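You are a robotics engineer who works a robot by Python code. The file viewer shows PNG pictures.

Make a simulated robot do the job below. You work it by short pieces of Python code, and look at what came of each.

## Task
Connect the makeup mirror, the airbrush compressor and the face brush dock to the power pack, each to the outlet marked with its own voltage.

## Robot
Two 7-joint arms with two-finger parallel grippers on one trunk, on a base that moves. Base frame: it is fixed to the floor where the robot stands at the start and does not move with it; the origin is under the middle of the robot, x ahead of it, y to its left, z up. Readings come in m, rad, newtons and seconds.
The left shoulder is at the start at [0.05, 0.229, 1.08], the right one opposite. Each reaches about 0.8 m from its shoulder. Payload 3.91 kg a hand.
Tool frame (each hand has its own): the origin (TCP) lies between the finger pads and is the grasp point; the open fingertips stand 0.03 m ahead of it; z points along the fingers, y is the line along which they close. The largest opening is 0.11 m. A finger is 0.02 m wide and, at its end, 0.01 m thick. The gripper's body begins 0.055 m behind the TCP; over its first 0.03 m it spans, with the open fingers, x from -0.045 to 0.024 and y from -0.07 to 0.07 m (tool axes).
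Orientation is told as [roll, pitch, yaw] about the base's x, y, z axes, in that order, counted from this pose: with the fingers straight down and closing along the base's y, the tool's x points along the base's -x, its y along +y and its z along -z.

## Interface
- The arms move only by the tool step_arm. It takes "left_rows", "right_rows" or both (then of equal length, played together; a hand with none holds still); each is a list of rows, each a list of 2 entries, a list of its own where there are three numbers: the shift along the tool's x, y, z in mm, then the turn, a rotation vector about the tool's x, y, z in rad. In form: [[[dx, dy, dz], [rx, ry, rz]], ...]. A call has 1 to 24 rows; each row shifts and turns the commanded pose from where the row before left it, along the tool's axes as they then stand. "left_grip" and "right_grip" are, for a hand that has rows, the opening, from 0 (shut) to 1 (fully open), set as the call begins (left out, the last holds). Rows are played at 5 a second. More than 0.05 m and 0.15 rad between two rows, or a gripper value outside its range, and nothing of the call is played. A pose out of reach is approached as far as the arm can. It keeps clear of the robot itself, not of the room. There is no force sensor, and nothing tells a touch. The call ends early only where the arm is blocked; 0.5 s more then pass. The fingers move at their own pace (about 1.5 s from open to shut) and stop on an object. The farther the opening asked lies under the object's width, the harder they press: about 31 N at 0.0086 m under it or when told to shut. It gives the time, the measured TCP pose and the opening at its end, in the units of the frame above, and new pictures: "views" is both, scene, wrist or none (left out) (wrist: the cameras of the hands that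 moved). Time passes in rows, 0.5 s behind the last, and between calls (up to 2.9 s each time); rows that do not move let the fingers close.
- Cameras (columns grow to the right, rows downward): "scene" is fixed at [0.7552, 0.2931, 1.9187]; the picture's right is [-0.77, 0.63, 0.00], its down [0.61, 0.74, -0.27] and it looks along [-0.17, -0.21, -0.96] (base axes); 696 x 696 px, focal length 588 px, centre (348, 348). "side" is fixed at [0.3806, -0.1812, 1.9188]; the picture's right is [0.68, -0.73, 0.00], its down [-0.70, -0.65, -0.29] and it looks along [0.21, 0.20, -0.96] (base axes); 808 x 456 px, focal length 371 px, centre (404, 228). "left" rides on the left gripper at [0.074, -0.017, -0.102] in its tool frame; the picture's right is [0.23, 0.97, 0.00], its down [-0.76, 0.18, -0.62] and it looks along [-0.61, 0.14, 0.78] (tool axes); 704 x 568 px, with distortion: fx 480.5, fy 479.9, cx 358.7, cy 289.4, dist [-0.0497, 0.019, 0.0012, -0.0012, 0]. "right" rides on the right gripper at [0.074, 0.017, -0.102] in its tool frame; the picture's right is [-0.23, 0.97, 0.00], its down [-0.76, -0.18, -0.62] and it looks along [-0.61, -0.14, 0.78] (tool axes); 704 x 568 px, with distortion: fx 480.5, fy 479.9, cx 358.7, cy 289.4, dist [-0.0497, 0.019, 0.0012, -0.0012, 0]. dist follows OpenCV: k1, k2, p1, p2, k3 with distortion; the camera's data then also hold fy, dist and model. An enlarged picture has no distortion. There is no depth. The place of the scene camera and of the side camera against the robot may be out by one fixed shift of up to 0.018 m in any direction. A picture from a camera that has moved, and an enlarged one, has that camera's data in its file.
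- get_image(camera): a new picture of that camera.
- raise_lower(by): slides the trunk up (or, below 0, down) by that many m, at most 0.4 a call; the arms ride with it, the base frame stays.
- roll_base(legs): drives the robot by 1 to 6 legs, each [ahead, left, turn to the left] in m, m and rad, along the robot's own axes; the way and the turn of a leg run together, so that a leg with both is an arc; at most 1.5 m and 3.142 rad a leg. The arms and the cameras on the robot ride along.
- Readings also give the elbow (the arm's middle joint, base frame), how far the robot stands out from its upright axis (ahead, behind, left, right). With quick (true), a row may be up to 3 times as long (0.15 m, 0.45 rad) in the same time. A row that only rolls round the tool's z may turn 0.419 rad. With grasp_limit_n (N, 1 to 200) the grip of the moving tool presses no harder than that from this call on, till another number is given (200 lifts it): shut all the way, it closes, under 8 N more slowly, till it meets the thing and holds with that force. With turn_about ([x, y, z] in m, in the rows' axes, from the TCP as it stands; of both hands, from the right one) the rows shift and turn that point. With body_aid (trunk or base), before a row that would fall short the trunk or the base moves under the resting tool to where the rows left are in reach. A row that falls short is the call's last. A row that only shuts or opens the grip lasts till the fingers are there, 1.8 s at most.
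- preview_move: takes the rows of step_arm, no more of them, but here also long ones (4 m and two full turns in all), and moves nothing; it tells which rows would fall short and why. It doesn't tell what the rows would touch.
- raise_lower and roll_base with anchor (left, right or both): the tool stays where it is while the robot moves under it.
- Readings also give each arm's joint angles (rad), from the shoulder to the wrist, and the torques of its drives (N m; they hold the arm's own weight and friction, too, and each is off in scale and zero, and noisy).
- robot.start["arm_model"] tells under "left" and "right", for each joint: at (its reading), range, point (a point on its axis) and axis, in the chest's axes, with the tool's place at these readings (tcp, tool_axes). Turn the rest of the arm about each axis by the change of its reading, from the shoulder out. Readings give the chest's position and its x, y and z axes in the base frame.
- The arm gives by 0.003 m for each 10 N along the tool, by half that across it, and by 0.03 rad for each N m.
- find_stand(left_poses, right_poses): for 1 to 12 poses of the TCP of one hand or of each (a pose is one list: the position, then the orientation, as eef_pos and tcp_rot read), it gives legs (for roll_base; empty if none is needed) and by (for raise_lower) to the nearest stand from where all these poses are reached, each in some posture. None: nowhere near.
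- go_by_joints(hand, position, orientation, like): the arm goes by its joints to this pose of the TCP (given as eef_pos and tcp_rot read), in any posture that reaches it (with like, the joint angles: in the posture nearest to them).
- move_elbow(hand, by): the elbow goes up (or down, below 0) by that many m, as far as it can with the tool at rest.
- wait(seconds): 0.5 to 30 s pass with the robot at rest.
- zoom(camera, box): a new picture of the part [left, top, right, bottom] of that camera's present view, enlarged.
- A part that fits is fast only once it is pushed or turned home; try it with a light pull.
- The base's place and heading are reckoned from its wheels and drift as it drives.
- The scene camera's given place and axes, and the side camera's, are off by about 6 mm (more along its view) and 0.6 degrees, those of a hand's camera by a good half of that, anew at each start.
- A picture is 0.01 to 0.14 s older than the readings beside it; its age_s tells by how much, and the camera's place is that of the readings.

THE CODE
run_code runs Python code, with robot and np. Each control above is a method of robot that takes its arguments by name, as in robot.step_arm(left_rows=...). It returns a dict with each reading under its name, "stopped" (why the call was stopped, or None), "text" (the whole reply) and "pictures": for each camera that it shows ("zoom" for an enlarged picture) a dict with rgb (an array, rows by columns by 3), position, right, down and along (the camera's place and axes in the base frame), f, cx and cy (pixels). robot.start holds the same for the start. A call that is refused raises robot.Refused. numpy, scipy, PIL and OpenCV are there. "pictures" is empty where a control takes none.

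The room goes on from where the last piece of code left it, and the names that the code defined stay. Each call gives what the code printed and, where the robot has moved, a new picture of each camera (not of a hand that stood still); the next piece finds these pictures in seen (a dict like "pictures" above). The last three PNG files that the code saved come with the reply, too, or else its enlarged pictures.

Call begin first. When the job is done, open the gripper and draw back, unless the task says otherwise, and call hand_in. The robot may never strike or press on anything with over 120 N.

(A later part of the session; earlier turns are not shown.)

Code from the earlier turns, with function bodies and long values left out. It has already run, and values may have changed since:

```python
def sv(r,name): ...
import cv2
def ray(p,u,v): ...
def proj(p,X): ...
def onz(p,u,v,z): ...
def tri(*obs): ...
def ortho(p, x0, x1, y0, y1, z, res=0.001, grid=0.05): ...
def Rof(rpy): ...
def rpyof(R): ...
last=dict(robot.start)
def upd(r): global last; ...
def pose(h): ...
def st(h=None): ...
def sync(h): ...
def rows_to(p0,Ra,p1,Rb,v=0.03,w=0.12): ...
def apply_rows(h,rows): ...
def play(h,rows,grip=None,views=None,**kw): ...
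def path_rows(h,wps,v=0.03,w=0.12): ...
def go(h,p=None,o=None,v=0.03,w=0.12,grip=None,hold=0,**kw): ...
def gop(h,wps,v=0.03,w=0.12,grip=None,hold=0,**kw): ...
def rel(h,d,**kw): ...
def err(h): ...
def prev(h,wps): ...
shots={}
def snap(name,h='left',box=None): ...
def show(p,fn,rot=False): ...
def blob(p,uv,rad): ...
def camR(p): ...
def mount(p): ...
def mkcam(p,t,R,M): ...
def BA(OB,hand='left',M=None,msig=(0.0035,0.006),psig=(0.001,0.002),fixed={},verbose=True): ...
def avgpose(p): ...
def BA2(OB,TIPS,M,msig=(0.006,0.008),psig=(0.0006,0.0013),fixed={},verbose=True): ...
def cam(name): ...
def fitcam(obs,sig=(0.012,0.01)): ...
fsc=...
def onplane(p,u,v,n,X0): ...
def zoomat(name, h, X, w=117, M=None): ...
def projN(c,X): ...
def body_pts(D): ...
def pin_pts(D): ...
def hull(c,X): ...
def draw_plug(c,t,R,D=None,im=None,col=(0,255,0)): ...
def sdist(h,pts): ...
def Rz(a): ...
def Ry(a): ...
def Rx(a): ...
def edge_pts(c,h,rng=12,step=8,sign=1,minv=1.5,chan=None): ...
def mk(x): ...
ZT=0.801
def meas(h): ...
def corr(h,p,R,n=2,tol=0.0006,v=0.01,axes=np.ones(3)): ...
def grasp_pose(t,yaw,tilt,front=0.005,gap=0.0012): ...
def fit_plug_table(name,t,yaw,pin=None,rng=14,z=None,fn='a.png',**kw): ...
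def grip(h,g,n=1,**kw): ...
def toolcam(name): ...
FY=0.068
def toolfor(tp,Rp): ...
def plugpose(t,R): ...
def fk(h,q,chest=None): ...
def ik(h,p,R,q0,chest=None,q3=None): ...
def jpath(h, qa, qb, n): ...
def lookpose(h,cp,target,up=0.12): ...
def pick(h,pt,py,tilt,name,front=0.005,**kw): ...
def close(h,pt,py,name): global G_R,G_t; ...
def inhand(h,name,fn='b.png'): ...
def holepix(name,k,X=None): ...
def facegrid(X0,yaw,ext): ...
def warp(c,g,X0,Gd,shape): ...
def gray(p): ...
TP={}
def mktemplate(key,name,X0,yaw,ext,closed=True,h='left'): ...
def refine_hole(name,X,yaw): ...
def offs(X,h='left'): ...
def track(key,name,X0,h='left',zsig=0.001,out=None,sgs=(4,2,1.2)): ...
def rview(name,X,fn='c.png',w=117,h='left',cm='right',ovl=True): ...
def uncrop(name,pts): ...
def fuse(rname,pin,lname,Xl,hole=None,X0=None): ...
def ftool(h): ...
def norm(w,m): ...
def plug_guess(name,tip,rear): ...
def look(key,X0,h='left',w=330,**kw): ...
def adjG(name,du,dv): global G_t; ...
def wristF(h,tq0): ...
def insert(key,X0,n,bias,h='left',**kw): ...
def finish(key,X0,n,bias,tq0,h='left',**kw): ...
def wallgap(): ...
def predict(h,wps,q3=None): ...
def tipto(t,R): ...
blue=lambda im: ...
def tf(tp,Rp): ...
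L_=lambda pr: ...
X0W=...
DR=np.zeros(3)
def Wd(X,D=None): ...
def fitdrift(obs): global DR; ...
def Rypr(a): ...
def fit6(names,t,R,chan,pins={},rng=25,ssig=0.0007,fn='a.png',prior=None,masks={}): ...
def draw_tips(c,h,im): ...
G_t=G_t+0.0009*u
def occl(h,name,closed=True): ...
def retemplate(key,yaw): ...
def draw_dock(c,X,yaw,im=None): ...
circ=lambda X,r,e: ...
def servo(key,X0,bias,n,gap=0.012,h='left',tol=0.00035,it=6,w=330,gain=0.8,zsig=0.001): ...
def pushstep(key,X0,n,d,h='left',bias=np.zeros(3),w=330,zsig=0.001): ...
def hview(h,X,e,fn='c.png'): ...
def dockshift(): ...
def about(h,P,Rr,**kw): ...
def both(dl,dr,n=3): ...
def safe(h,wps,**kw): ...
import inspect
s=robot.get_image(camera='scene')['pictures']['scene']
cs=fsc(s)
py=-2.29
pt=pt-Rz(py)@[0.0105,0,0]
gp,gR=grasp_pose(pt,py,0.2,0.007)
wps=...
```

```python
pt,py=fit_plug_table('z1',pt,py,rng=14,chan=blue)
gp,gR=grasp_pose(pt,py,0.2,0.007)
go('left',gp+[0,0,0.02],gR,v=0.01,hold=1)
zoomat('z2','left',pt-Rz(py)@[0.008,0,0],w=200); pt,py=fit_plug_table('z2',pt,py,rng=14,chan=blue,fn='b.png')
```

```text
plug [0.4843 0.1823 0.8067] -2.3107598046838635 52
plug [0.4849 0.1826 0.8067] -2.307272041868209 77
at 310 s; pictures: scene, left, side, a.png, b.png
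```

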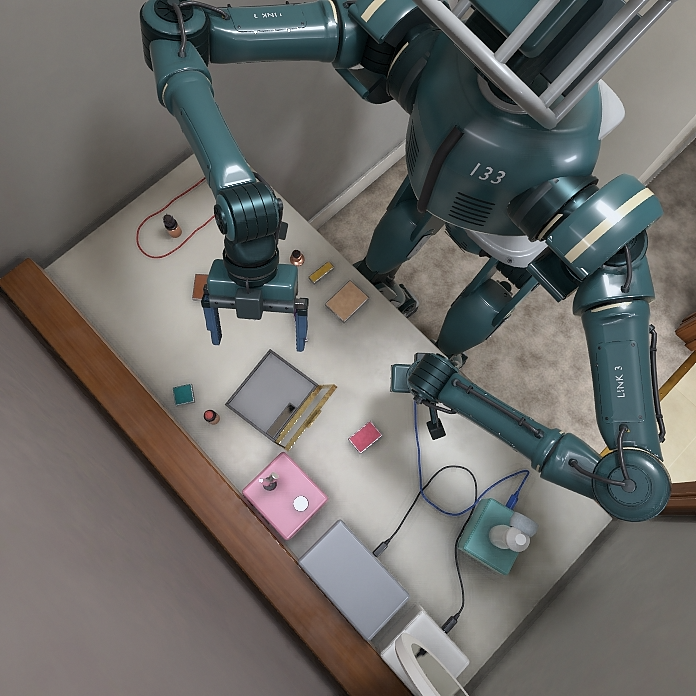

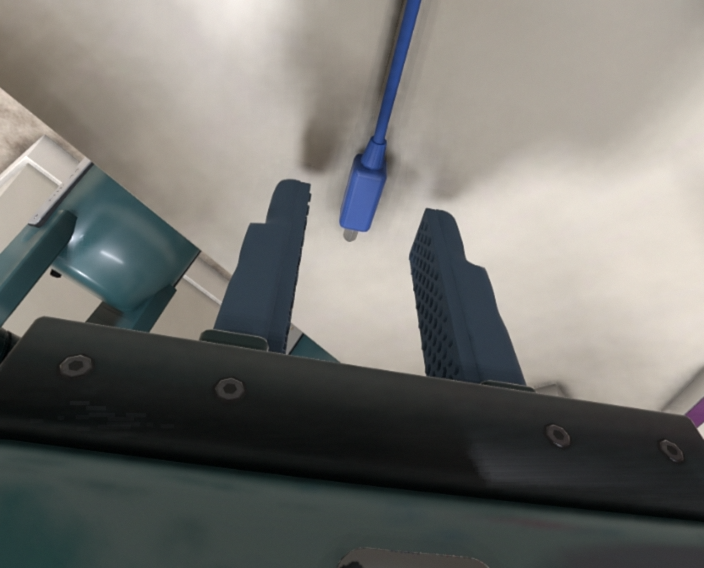

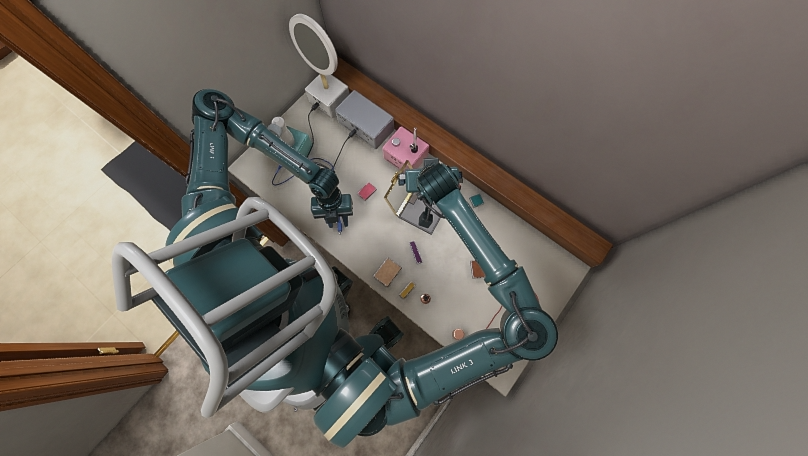

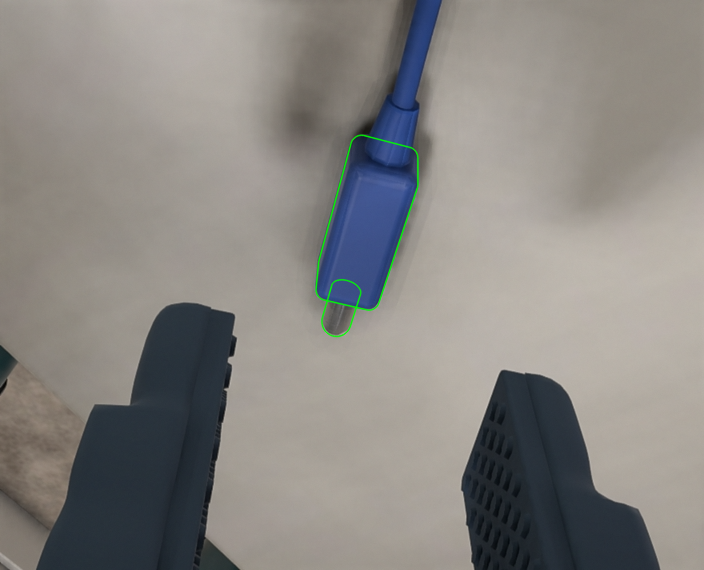

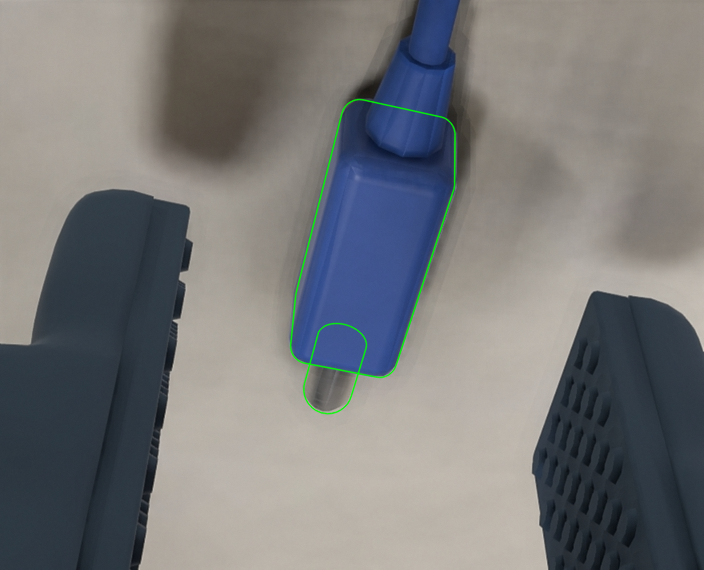

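```python
pt,py=pick('left',pt,py,0.2,'z3',front=0.007,chan=blue)
close('left',pt,py,'z4'); G_t[1]=-0.0004
inhand('left','z4'); st(); print(G_t)
```

```text
corr [-0.4488  0.0421 -0.729 ] [-0.3331 -2.1537  2.4752]
 final [ 0.9674 -0.3141 -0.8807] [ 0.3518 -2.0894  2.7441]
at grasp err [-2.2382 -0.3732 -1.0566]
plug [0.4843 0.1836 0.8067] -2.3185630672381152 88
opening 0.0109
G [-0.015   0.0003  0.0294] [-0.001   0.2019  0.0077]
left [0.4993, 0.1985, 0.8651] [0.0, -0.202, -2.303] op 0.0109 elb [0.4536, 0.4981, 1.1578] q [1.513, 0.998, -2.021, 2.288, 1.384, -1.11, -0.997]
right [0.6892, 0.021, 1.1174] [-0.001, -0.499, 0.801] op 0.1096 elb [0.5348, -0.3277, 1.2563] q [1.831, 0.45, -1.545, 1.78, -1.573, 1.229, -2.576]
base [0.2118, 0.0205, -0.014] chest [0.2129, 0.022, 1.179] out [0.539, 0.295, 0.546, 0.4] t 314.9
[-0.015  -0.0004  0.0294]
at 315 s; pictures: scene, left, side, a.png, b.png
```

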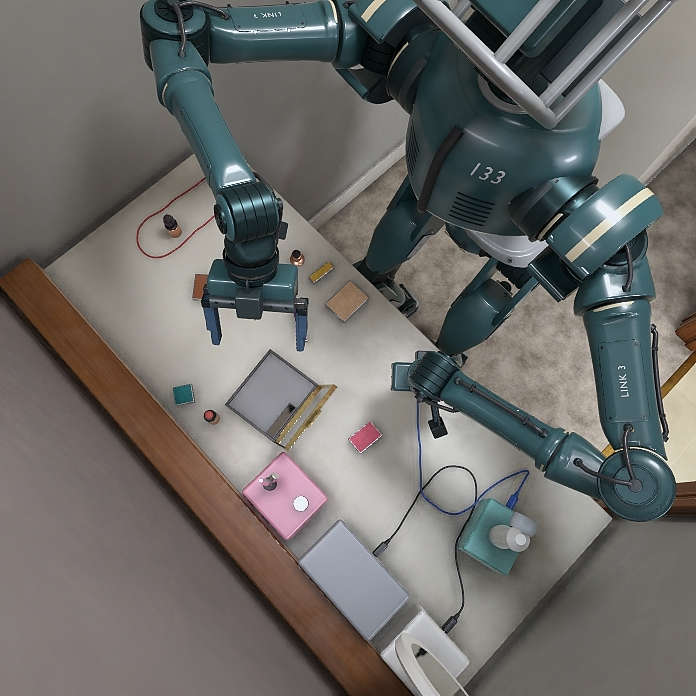

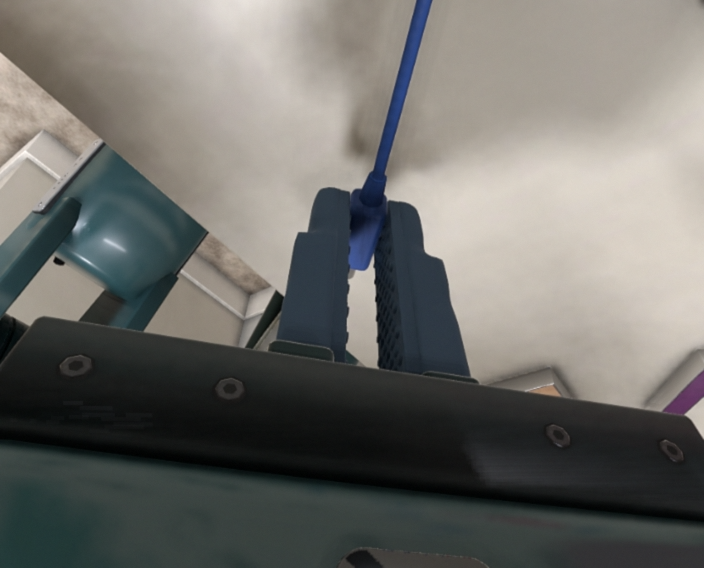

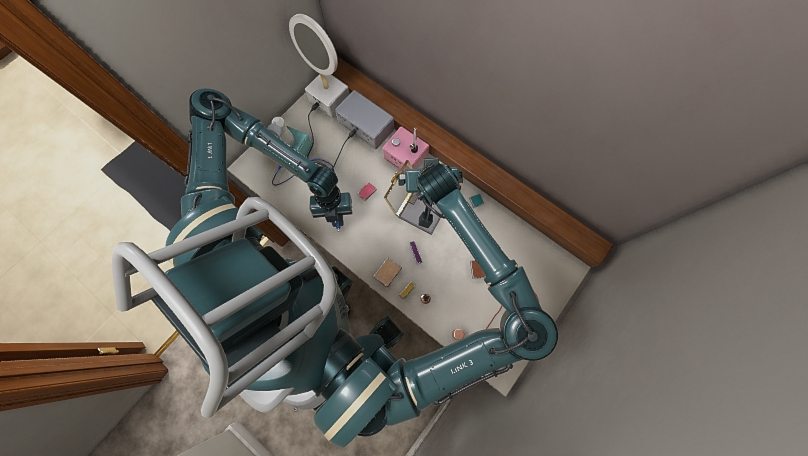

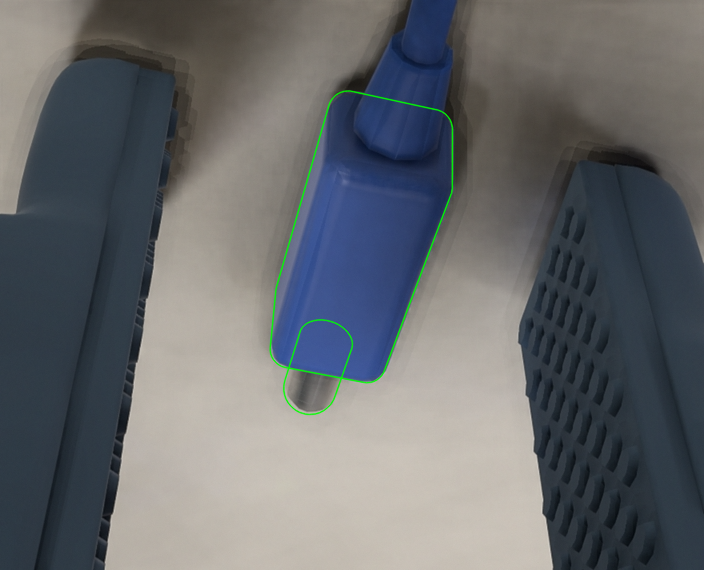

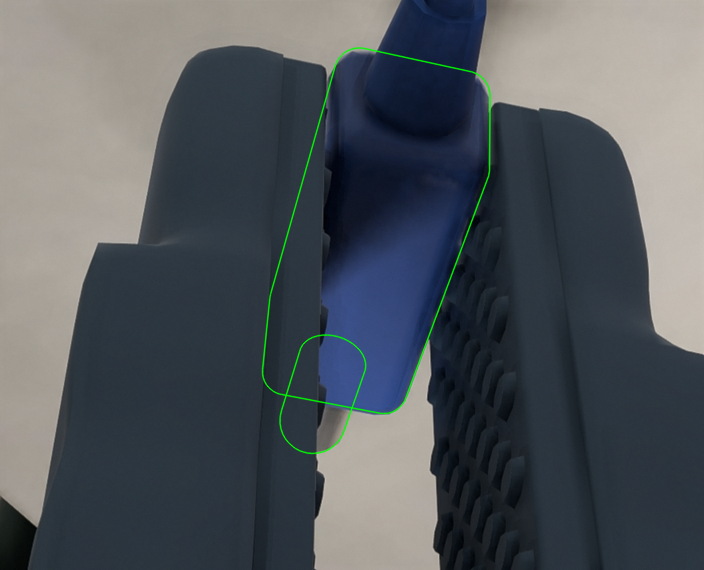

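```python
wps=[((0.52,0.225,0.93),[0,-0.2,-2.2]),((0.555,0.26,0.97),[0,-0.2,-1.3]),((0.61,0.30,0.96),[0,-0.2,-0.4])]
predict('left',wps)
for w in wps:
    safe('left',[w],v=0.015,w=0.1); print(np.round(last['left_elbow'],3),np.round(last['left_joint angles'],2),np.round(wallgap(),3))
    if wallgap()[0]<0.025: raise RuntimeError('wall')
inhand('left','z5')
```

```text
[0.52  0.225 0.93 ] q [ 1.75  1.12 -2.02  2.31  1.61 -1.2  -1.05] err 0.000 elbow [0.422 0.519 1.198] wrist [0.542 0.256 1.116]
[0.555 0.26  0.97 ] q [ 1.9   1.27 -2.02  2.31  1.61 -1.21 -0.28] err 0.000 elbow [0.375 0.54  1.206] wrist [0.545 0.296 1.156]
[0.61 0.3  0.96] q [ 1.86  1.25 -2.02  2.18  1.44 -1.21  0.55] err 0.000 elbow [0.382 0.538 1.204] wrist [0.575 0.315 1.146]
[0.419 0.518 1.19 ] [ 1.66  1.13 -1.93  2.31  1.58 -1.23 -1.04] [0.052 0.136]
[0.373 0.542 1.193] [ 1.71  1.29 -1.82  2.3   1.57 -1.26 -0.28] [0.032 0.136]
[0.382 0.537 1.195] [ 1.69  1.27 -1.85  2.18  1.4  -1.25  0.55] [0.033 0.136]
at 321 s; pictures: scene, left, side, b.png
```

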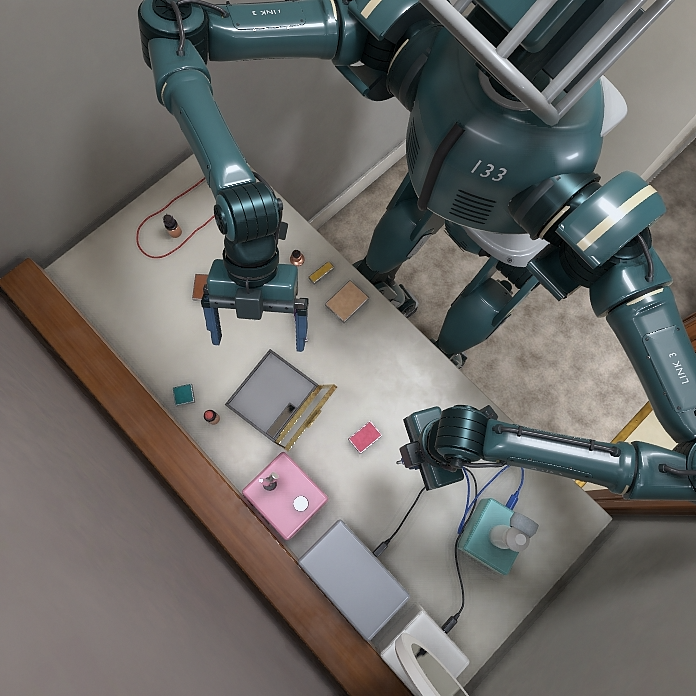

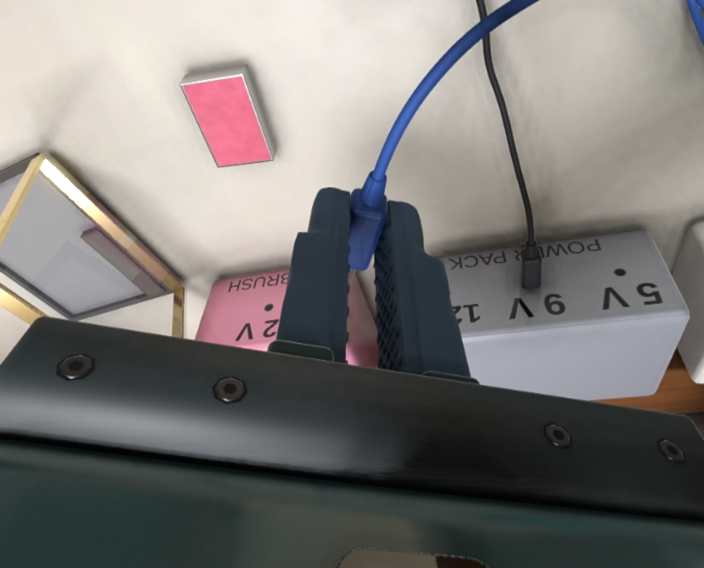

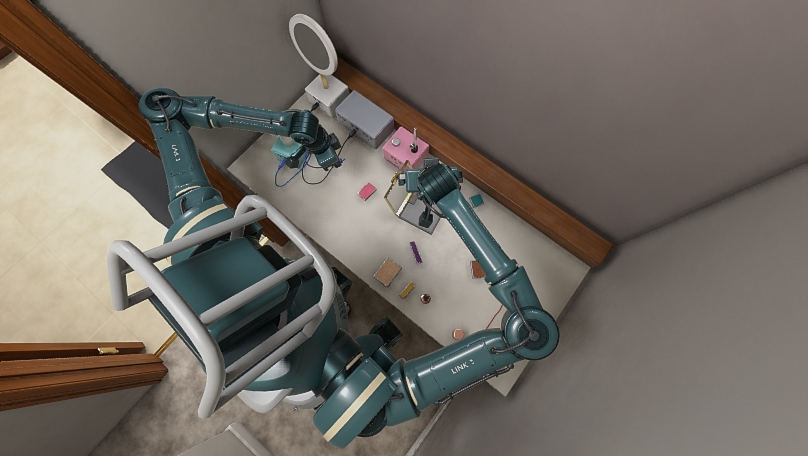

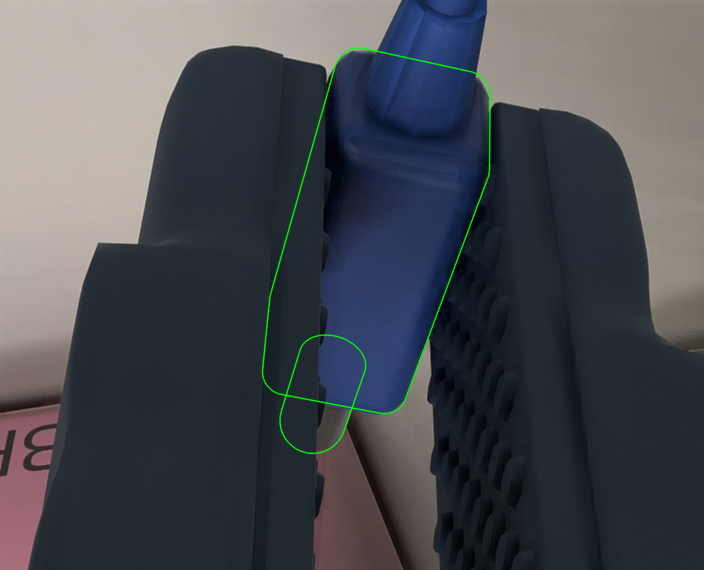

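```python
snap('l1','left')
fitdrift([('l1','p5',(620,272)),('l1','air',(269,307)),('r0','air',(292,42)),('r0','p12',(403,120)),('r0','p5',(476,165))])
FYn=FY+DR[2]; nF=Rz(FYn)@[1,0,0]
for k in ['mir','p5','p9','p12']: retemplate(k,FYn)
X0=Wd(X0W['p5']);print(X0,FYn)
p1,R1=toolfor(X0-0.026*nF,Rz(FYn));print(p1,rpyof(R1))
wps=[((0.675,0.37,0.955),R1),(p1+[0,0,0.06],R1)]
predict('left',wps+[(p1,R1)])
for w in wps:
    safe('left',[w],v=0.015,w=0.1); print(np.round(last['left_elbow'],3),np.round(last['left_joint angles'],2),np.round(wallgap(),3))
safe('right',[((0.68,0.12,1.06),[0,-0.55,1.05]),((0.684,0.17,0.994),[0,-0.55,1.12])],v=0.02);st()
```

```text
drift [-0.0003 -0.0002 -0.0022] [-0.2 -1.   0.7 -1.4 -0.4  0.2 -0.6  0.2 -0.5  0.3]
[0.7551 0.4337 0.8415] 0.06575031957570913
[0.7086 0.4309 0.8673] [-0.0019 -0.2019  0.0737]
[0.675 0.37  0.955] q [ 1.68  1.23 -1.85  1.88  1.41 -1.25  0.77] err 0.000 elbow [0.391 0.533 1.194] wrist [0.637 0.368 1.141]
[0.709 0.431 0.927] q [ 1.61  1.21 -1.85  1.62  1.47 -1.15  0.53] err 0.000 elbow [0.397 0.53  1.185] wrist [0.671 0.428 1.113]
[0.709 0.431 0.867] q [ 1.46  1.17 -1.85  1.56  1.42 -1.02  0.54] err 0.000 elbow [0.408 0.524 1.165] wrist [0.671 0.428 1.053]
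[0.391 0.534 1.19 ] [ 1.66  1.23 -1.81  1.88  1.41 -1.26  0.76] [0.037 0.136]
[0.399 0.53  1.186] [ 1.59  1.21 -1.83  1.64  1.45 -1.15  0.56] [0.042 0.136]
left [0.7077, 0.4288, 0.9264] [0.002, -0.207, 0.077] op 0.0109 elb [0.3965, 0.5316, 1.1795] q [1.606, 1.213, -1.827, 1.641, 1.456, -1.171, 0.553]
right [0.6836, 0.1715, 0.9939] [-0.005, -0.55, 1.123] op 0.1096 elb [0.57, -0.2105, 1.1796] q [1.573, 0.051, -1.648, 1.464, -1.737, 0.972, -2.805]
base [0.2118, 0.0206, -0.014] chest [0.212, 0.0215, 1.1808] out [0.539, 0.295, 0.574, 0.295] t 326.8
at 327 s; pictures: scene, right, left, side
```

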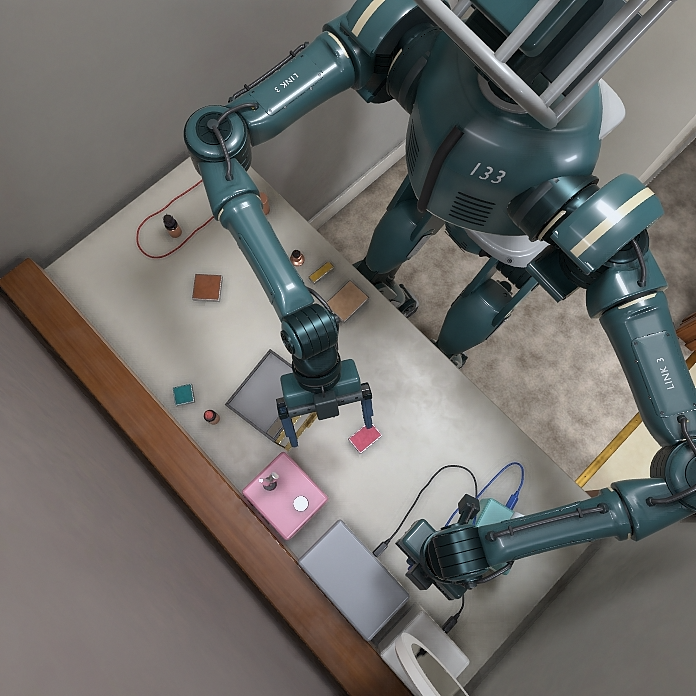

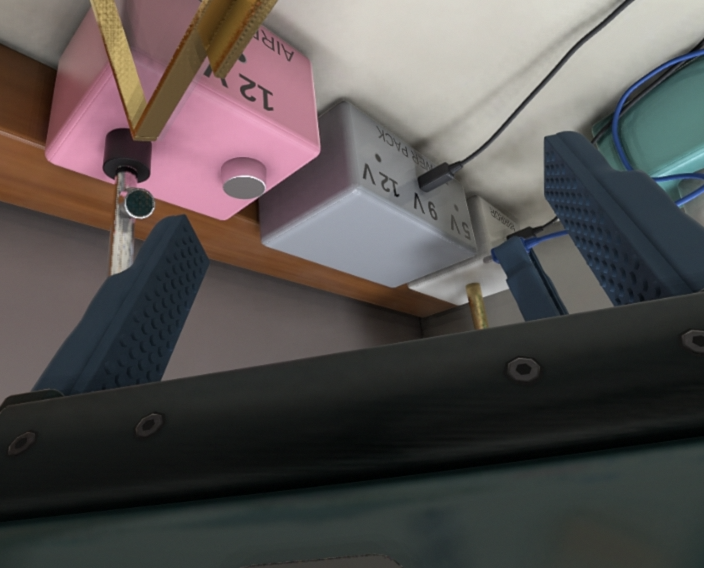

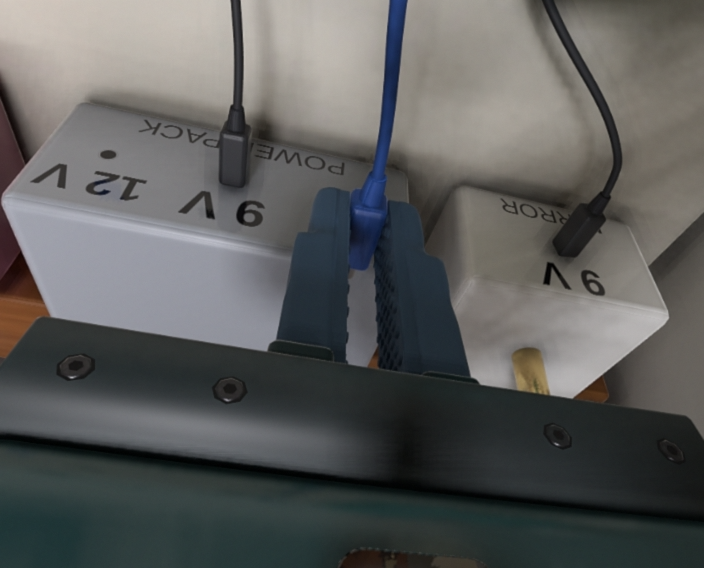

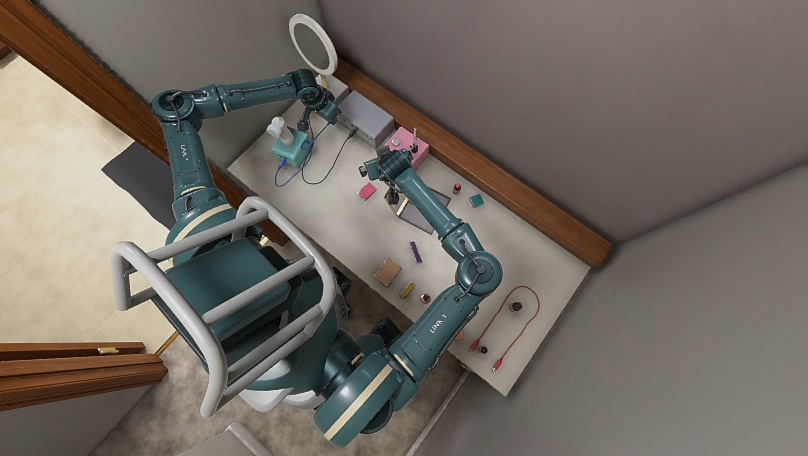

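```python
snap('t1','right',[520,0,704,260]); show(shots['t1'],'a.png',rot=True)
snap('t2','side',[260,100,360,200]); show(shots['t2'],'b.png')
snap('t3','scene',[400,450,540,590]); show(shots['t3'],'c.png')
```

```text
at 327 s; pictures: a.png, b.png, c.png
```

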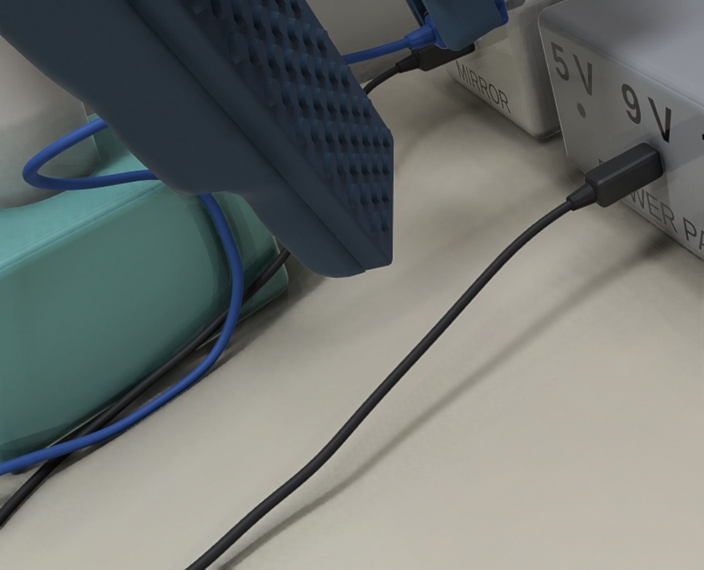

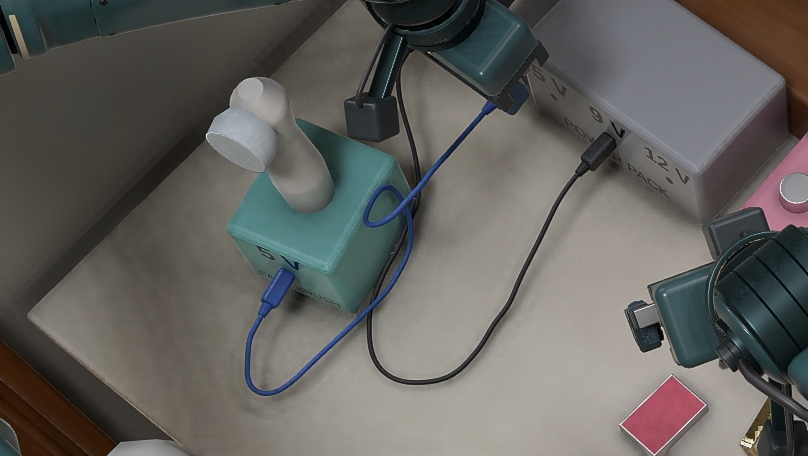

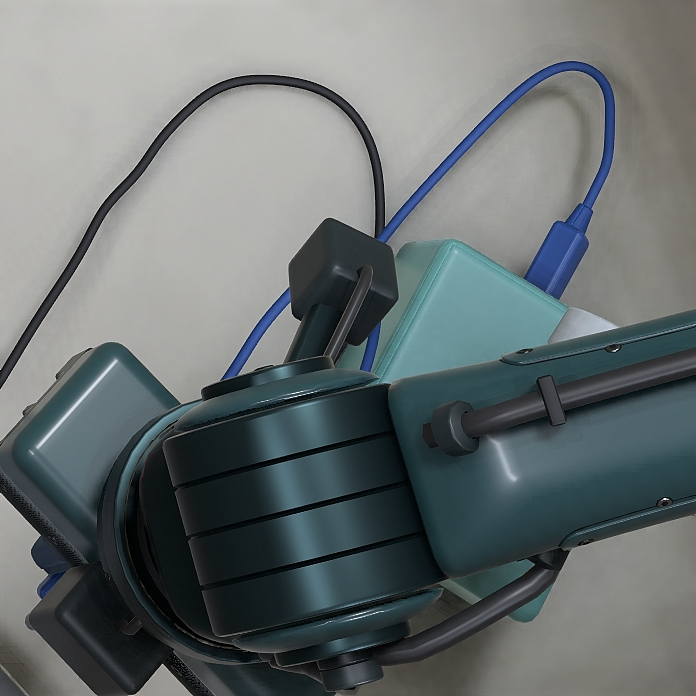

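```python
safe('left',[(p1,R1)],v=0.012,hold=1)
p2,R2=toolfor(X0-0.016*nF,Rz(FYn))
go('left',p2,R2,v=0.005,hold=1); corr('left',p2,R2,n=2)
X=look('p5',X0)
rview('rv',X); inhand('left','z6')
```

```text
corr [0.8776 0.3124 0.844 ] [-2.8375  1.3001 -6.1903]
 corr [ 0.8236 -1.6958 -0.1419] [ 4.0884 -3.4305  2.5341]
 final [-0.5144  1.5838 -0.2143] [-5.166   1.4901  2.82  ]
track p5 [0.7548 0.4346 0.8407] d [-0.3228  0.8499 -0.7518] corr 0.72 n 57886
front-to-face 15.27 lat 2.45 up -1.03  yaw 0.0629 pitch 0.0018
at 330 s; pictures: scene, left, side, a.png, c.png, b.png
```

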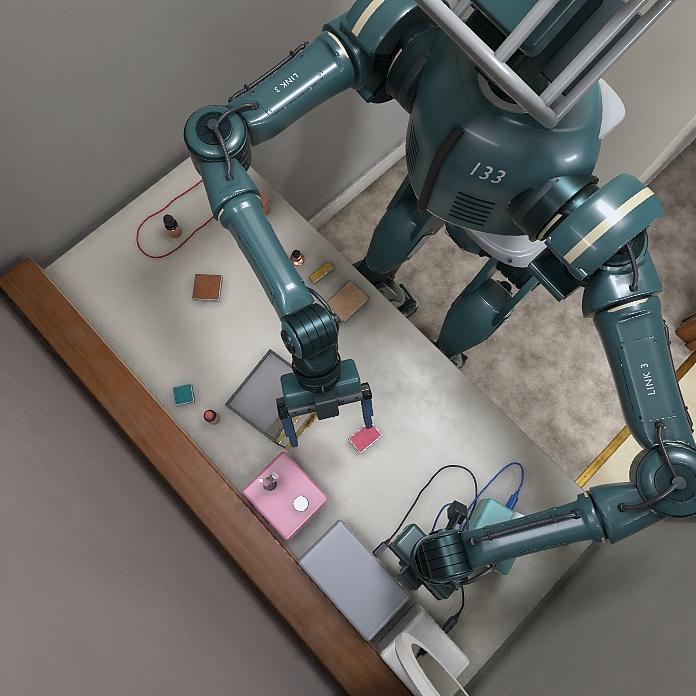

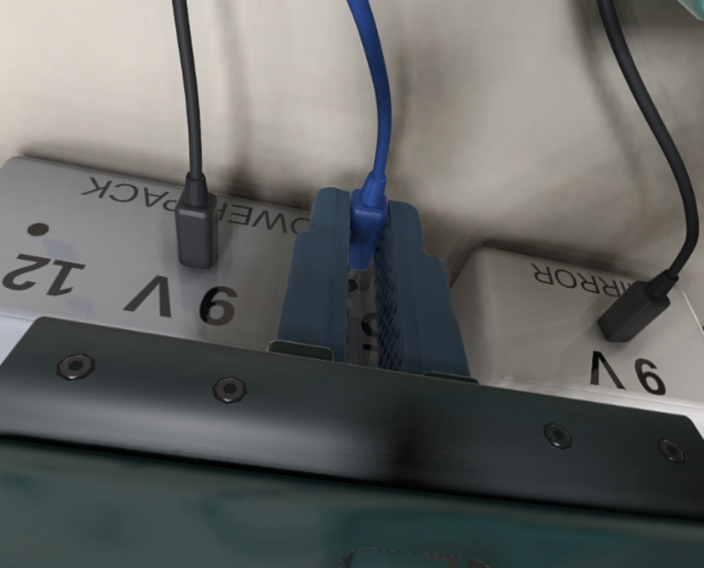

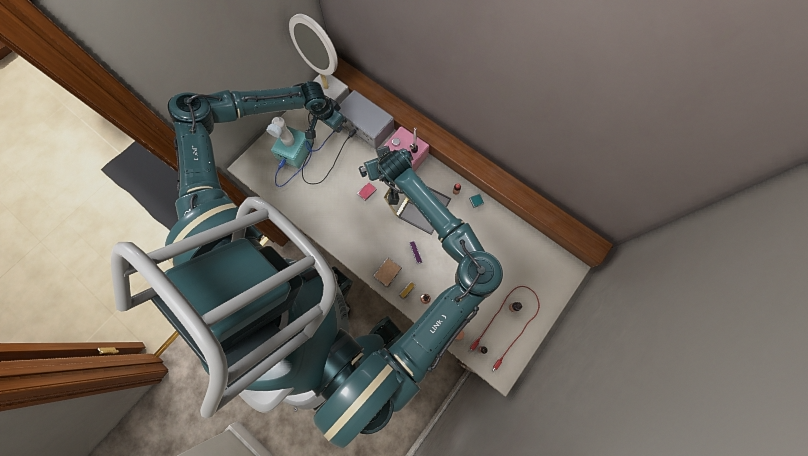

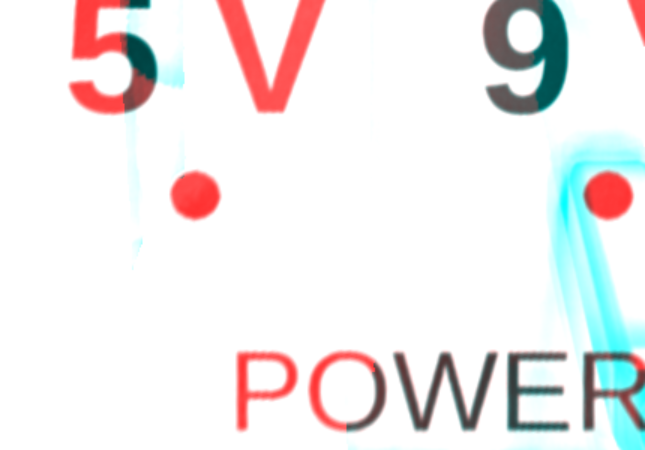

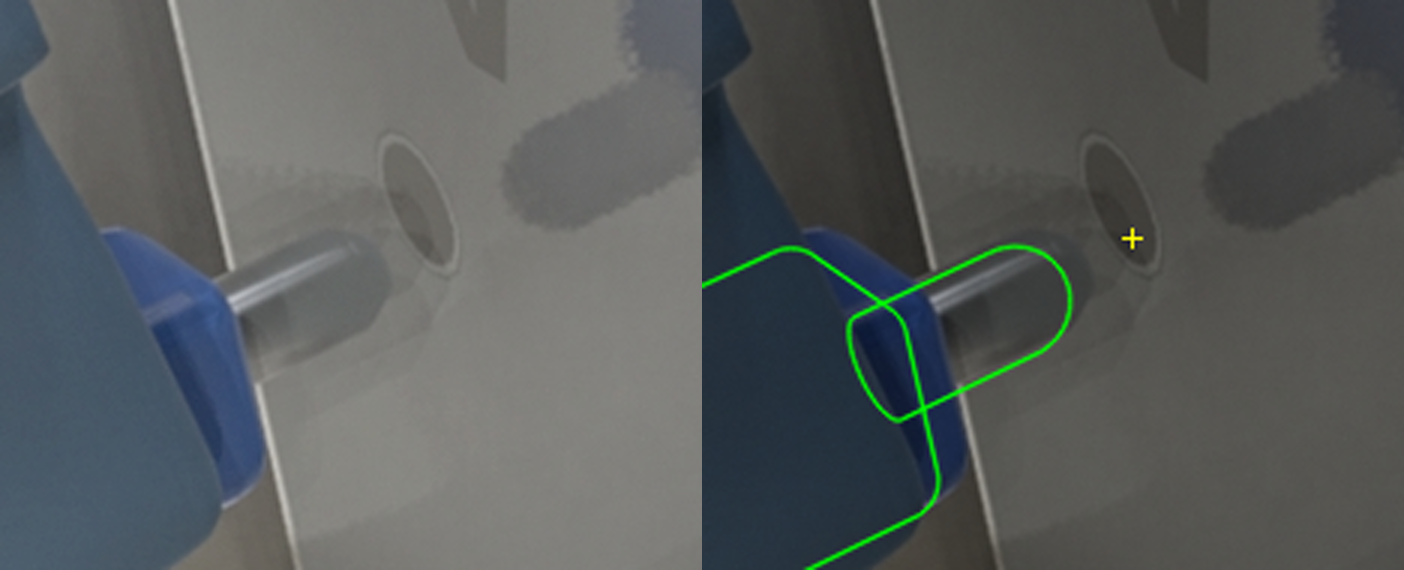

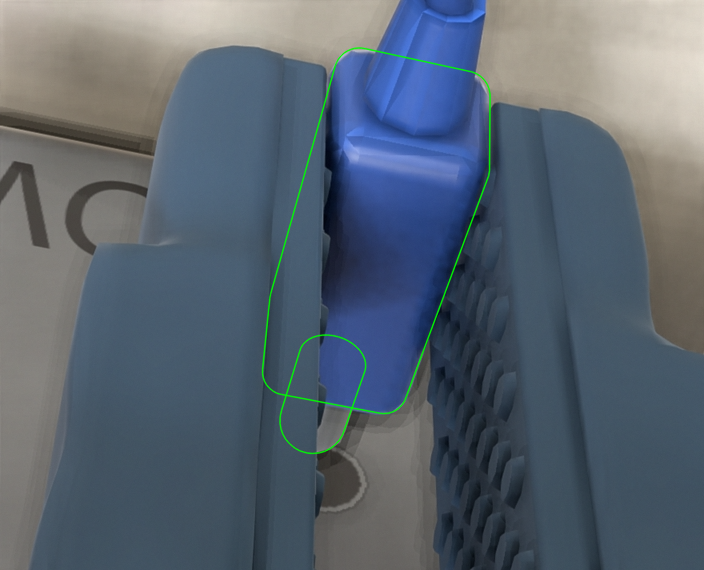

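```python
m=TP['p5']['m'].copy();H_,W_=m.shape;print(m.shape)
TP['p5']['m0']=m.copy(); m[int(H_*0.28):,int(W_*0.80):]=False; TP['p5']['m']=m
X=look('p5',X0)
pin=[(250,263),(290,243),(325,229),(362,237),(387,275),(378,312),(340,346),(300,366),(268,382)]
s_,e_=fuse('rv',pin,'tp',X,hole=(419,204))
# direct check with the hole as the left camera sees it between the fingers
c=cam('z6');print('hole predicted in z6',proj(c,X))
im=c['rgb'].copy();cv2.polylines(im,[np.round(projN(c,circ(X,0.0032,nF))*16).astype(np.int32)],True,(255,255,0),1,cv2.LINE_AA,4);show(cv2.resize(im[380:560,240:440],None,fx=3,fy=3,interpolation=cv2.INTER_CUBIC),'b.png')
```

```text
(300, 430)
track p5 [0.7548 0.4345 0.8407] d [-0.3224  0.8223 -0.758 ] corr 0.93 n 38831
front-to-face 15.27 lat 2.43 up -1.04  yaw 0.0629 pitch 0.0018
pin shift [-6.7373  5.3599] res mm [ 0.0514 -0.1731 -0.0026  0.1917] X [0.7532 0.4341 0.8424]
front-to-face 13.60 lat 2.15 up 0.66  yaw 0.0629 pitch 0.0018
hole predicted in z6 [321.3492 475.9009]
at 330 s; pictures: a.png, b.png
```

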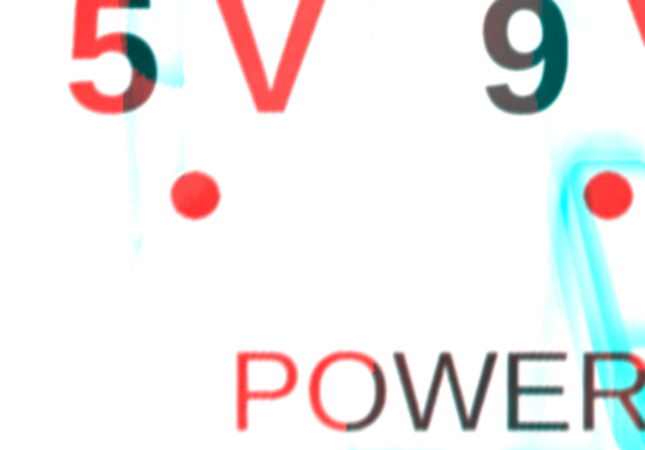

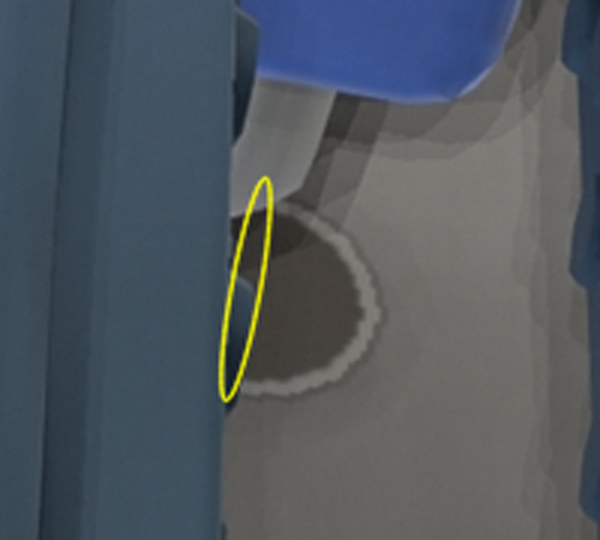

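```python
eF=Rz(FYn)@[0,1,0]
X0b=np.array([0.7532,0.4341,0.8424])
for zs in (0.0002,0.001,0.01):
    X=track('p5','tp',X0b,zsig=zs);print(proj(c,X))
X=track('p5','tp',X0b,zsig=0.0002)
im=c['rgb'].copy();cv2.polylines(im,[np.round(projN(c,circ(X,0.0032,eF))*16).astype(np.int32)],True,(255,255,0),1,cv2.LINE_AA,4);show(cv2.resize(im[380:560,240:440],None,fx=3,fy=3,interpolation=cv2.INTER_CUBIC),'b.png')
s_,e_=fuse('rv',pin,'tp',X,hole=(419,204))
print(meas('left')[0], shots['z6']['meas'][0],shots['tp']['meas'][0])
```

```text
track p5 [0.7546 0.4345 0.8409] d [ 1.4128  0.4345 -1.5211] corr 0.93 n 38766
[321.9254 476.016 ]
track p5 [0.7548 0.4345 0.8407] d [ 1.6101  0.4306 -1.6914] corr 0.93 n 38814
[321.3453 475.9059]
track p5 [0.7549 0.4345 0.8407] d [ 1.6531  0.4328 -1.7316] corr 0.93 n 38834
[321.2559 475.8616]
track p5 [0.7546 0.4345 0.8409] d [ 1.4128  0.4345 -1.5211] corr 0.93 n 38766
pin shift [-6.7373  5.3599] res mm [ 0.0501 -0.1688 -0.0025  0.187 ] X [0.7532 0.4342 0.8424]
front-to-face 13.62 lat 2.20 up 0.63  yaw 0.0629 pitch 0.0018
[0.7191 0.43   0.8675] [0.719  0.4299 0.8674] [0.719  0.4299 0.8674]
at 330 s; pictures: b.png
```

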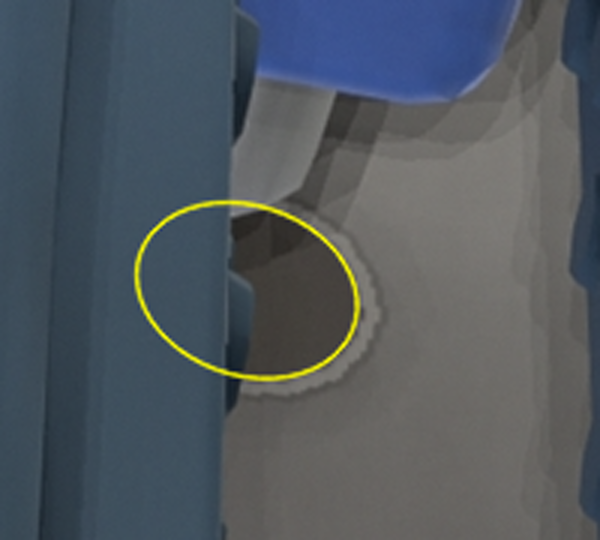

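```python
Xt=track('p5','tp',X0);X0=Xt.copy()
bias=np.array([0.7532,0.43425,0.8424])-Xt;print(bias)
X,s_,e_=servo('p5',X0,bias,nF,gap=0.0122)
rview('rv',X+bias); inhand('left','z6')
```

```text
track p5 [0.7548 0.4345 0.8407] d [-0.3224  0.8223 -0.758 ] corr 0.93 n 38831
[-0.0016 -0.0003  0.0017]
track p5 [0.7548 0.4345 0.8407] d [ 0.0286  0.0119 -0.0057] corr 0.93 n 38407
front-to-face 13.67 lat 2.26 up 0.65  yaw 0.0629 pitch 0.0018
track p5 [0.7551 0.4339 0.8416] d [ 0.3218 -0.6482  0.9409] corr 0.93 n 41412
front-to-face 12.91 lat -0.12 up -0.24  yaw 0.0641 pitch 0.0023
at 331 s; pictures: scene, side, c.png, b.png
```

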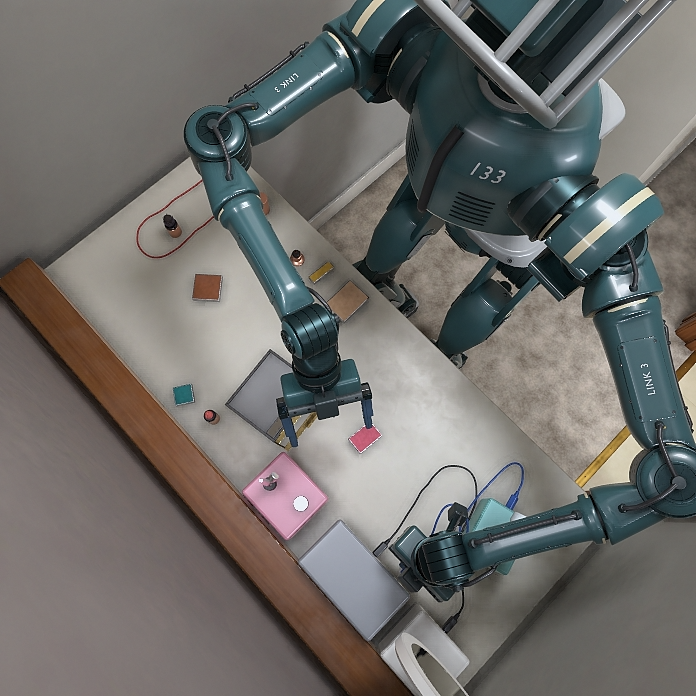

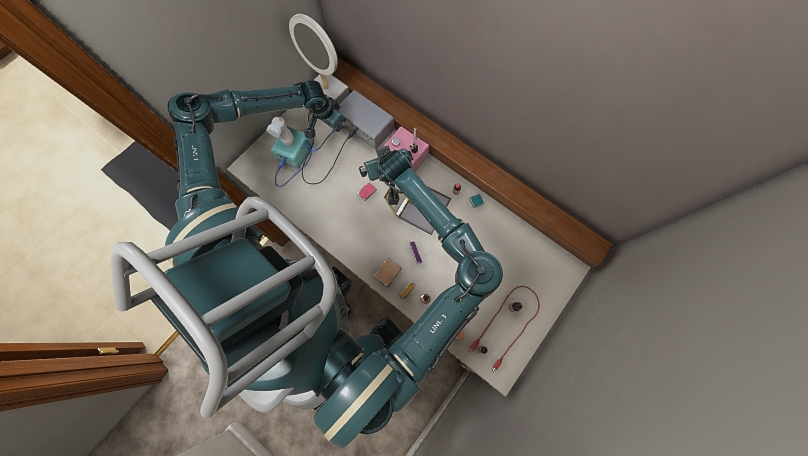

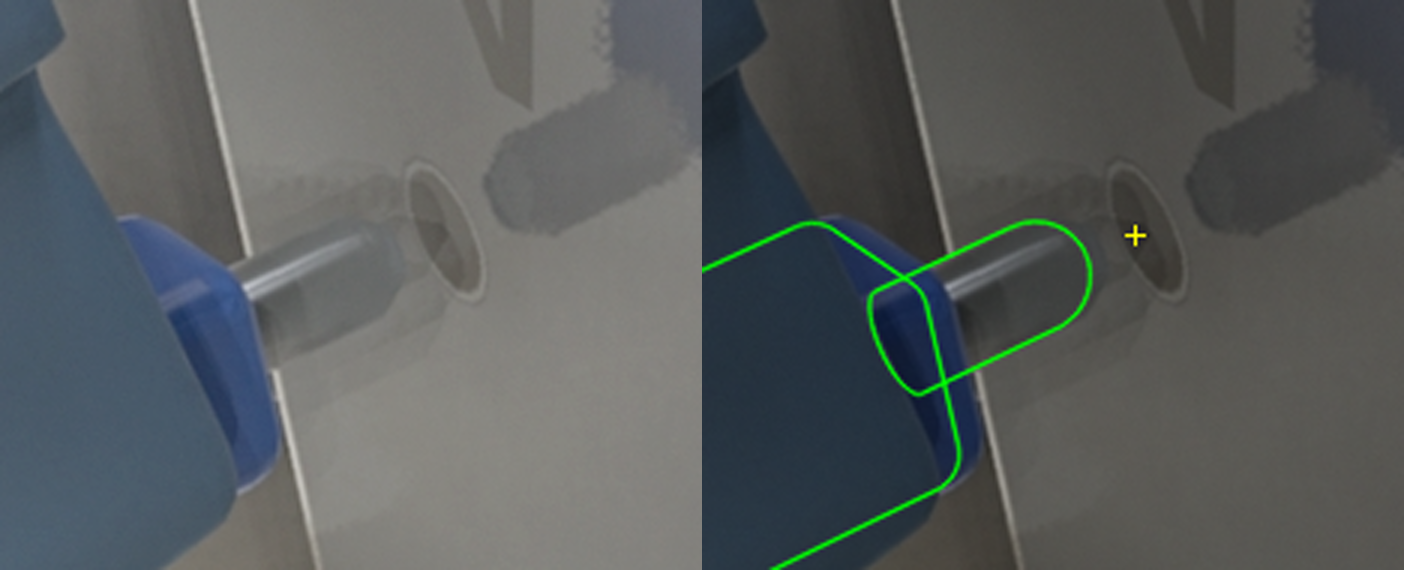

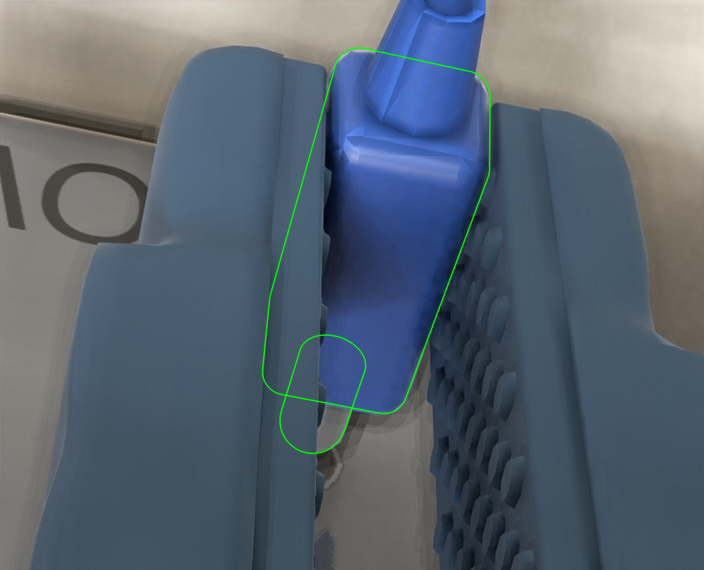

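```python
tq0=insert('p5',X0,nF,bias)
rview('rv',X+bias); inhand('left','z6')
```

```text
track p5 [0.7555 0.4339 0.842 ] d [ 0.6693 -0.6233  1.2722] corr 0.94 n 39858
front-to-face 8.36 lat 0.28 up 0.04  yaw 0.0625 pitch 0.0026
   torques [15.77, 0.41, 5.96, -0.67, -0.51, 0.42, 0.26] lag -0.7
   F~1.9
track p5 [0.7559 0.4349 0.8414] d [1.0595 0.3937 0.6806] corr 0.94 n 39551
front-to-face 5.94 lat 0.31 up -0.12  yaw 0.0641 pitch -0.0016
   torques [17.55, -0.85, 6.75, -0.78, -0.74, 1.09, 0.33] lag -3.3
   F~5.0
track p5 [0.7558 0.4347 0.8416] d [0.9609 0.1278 0.8877] corr 0.94 n 38755
front-to-face 2.79 lat 0.27 up -0.21  yaw 0.0645 pitch -0.0079
   torques [18.86, -1.7, 7.87, -1.54, -0.92, 1.46, 0.29] lag -2.6
   F~6.9
track p5 [0.7557 0.4338 0.8402] d [ 0.8656 -0.6932 -0.5057] corr 0.94 n 38218
front-to-face 1.30 lat 0.24 up -0.16  yaw 0.0643 pitch -0.0082
   torques [19.45, -1.22, 7.96, -1.32, -0.94, 1.44, 0.31] lag -3.4
   F~6.9
track p5 [0.7561 0.4345 0.8406] d [ 1.323  -0.0154 -0.0865] corr 0.94 n 38181
front-to-face 0.40 lat 0.25 up -0.28  yaw 0.0639 pitch -0.0106
   torques [20.43, -1.68, 8.41, -1.69, -1.12, 1.94, 0.32] lag -6.0
   F~9.3
at 337 s; pictures: scene, left, side, c.png, b.png
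```

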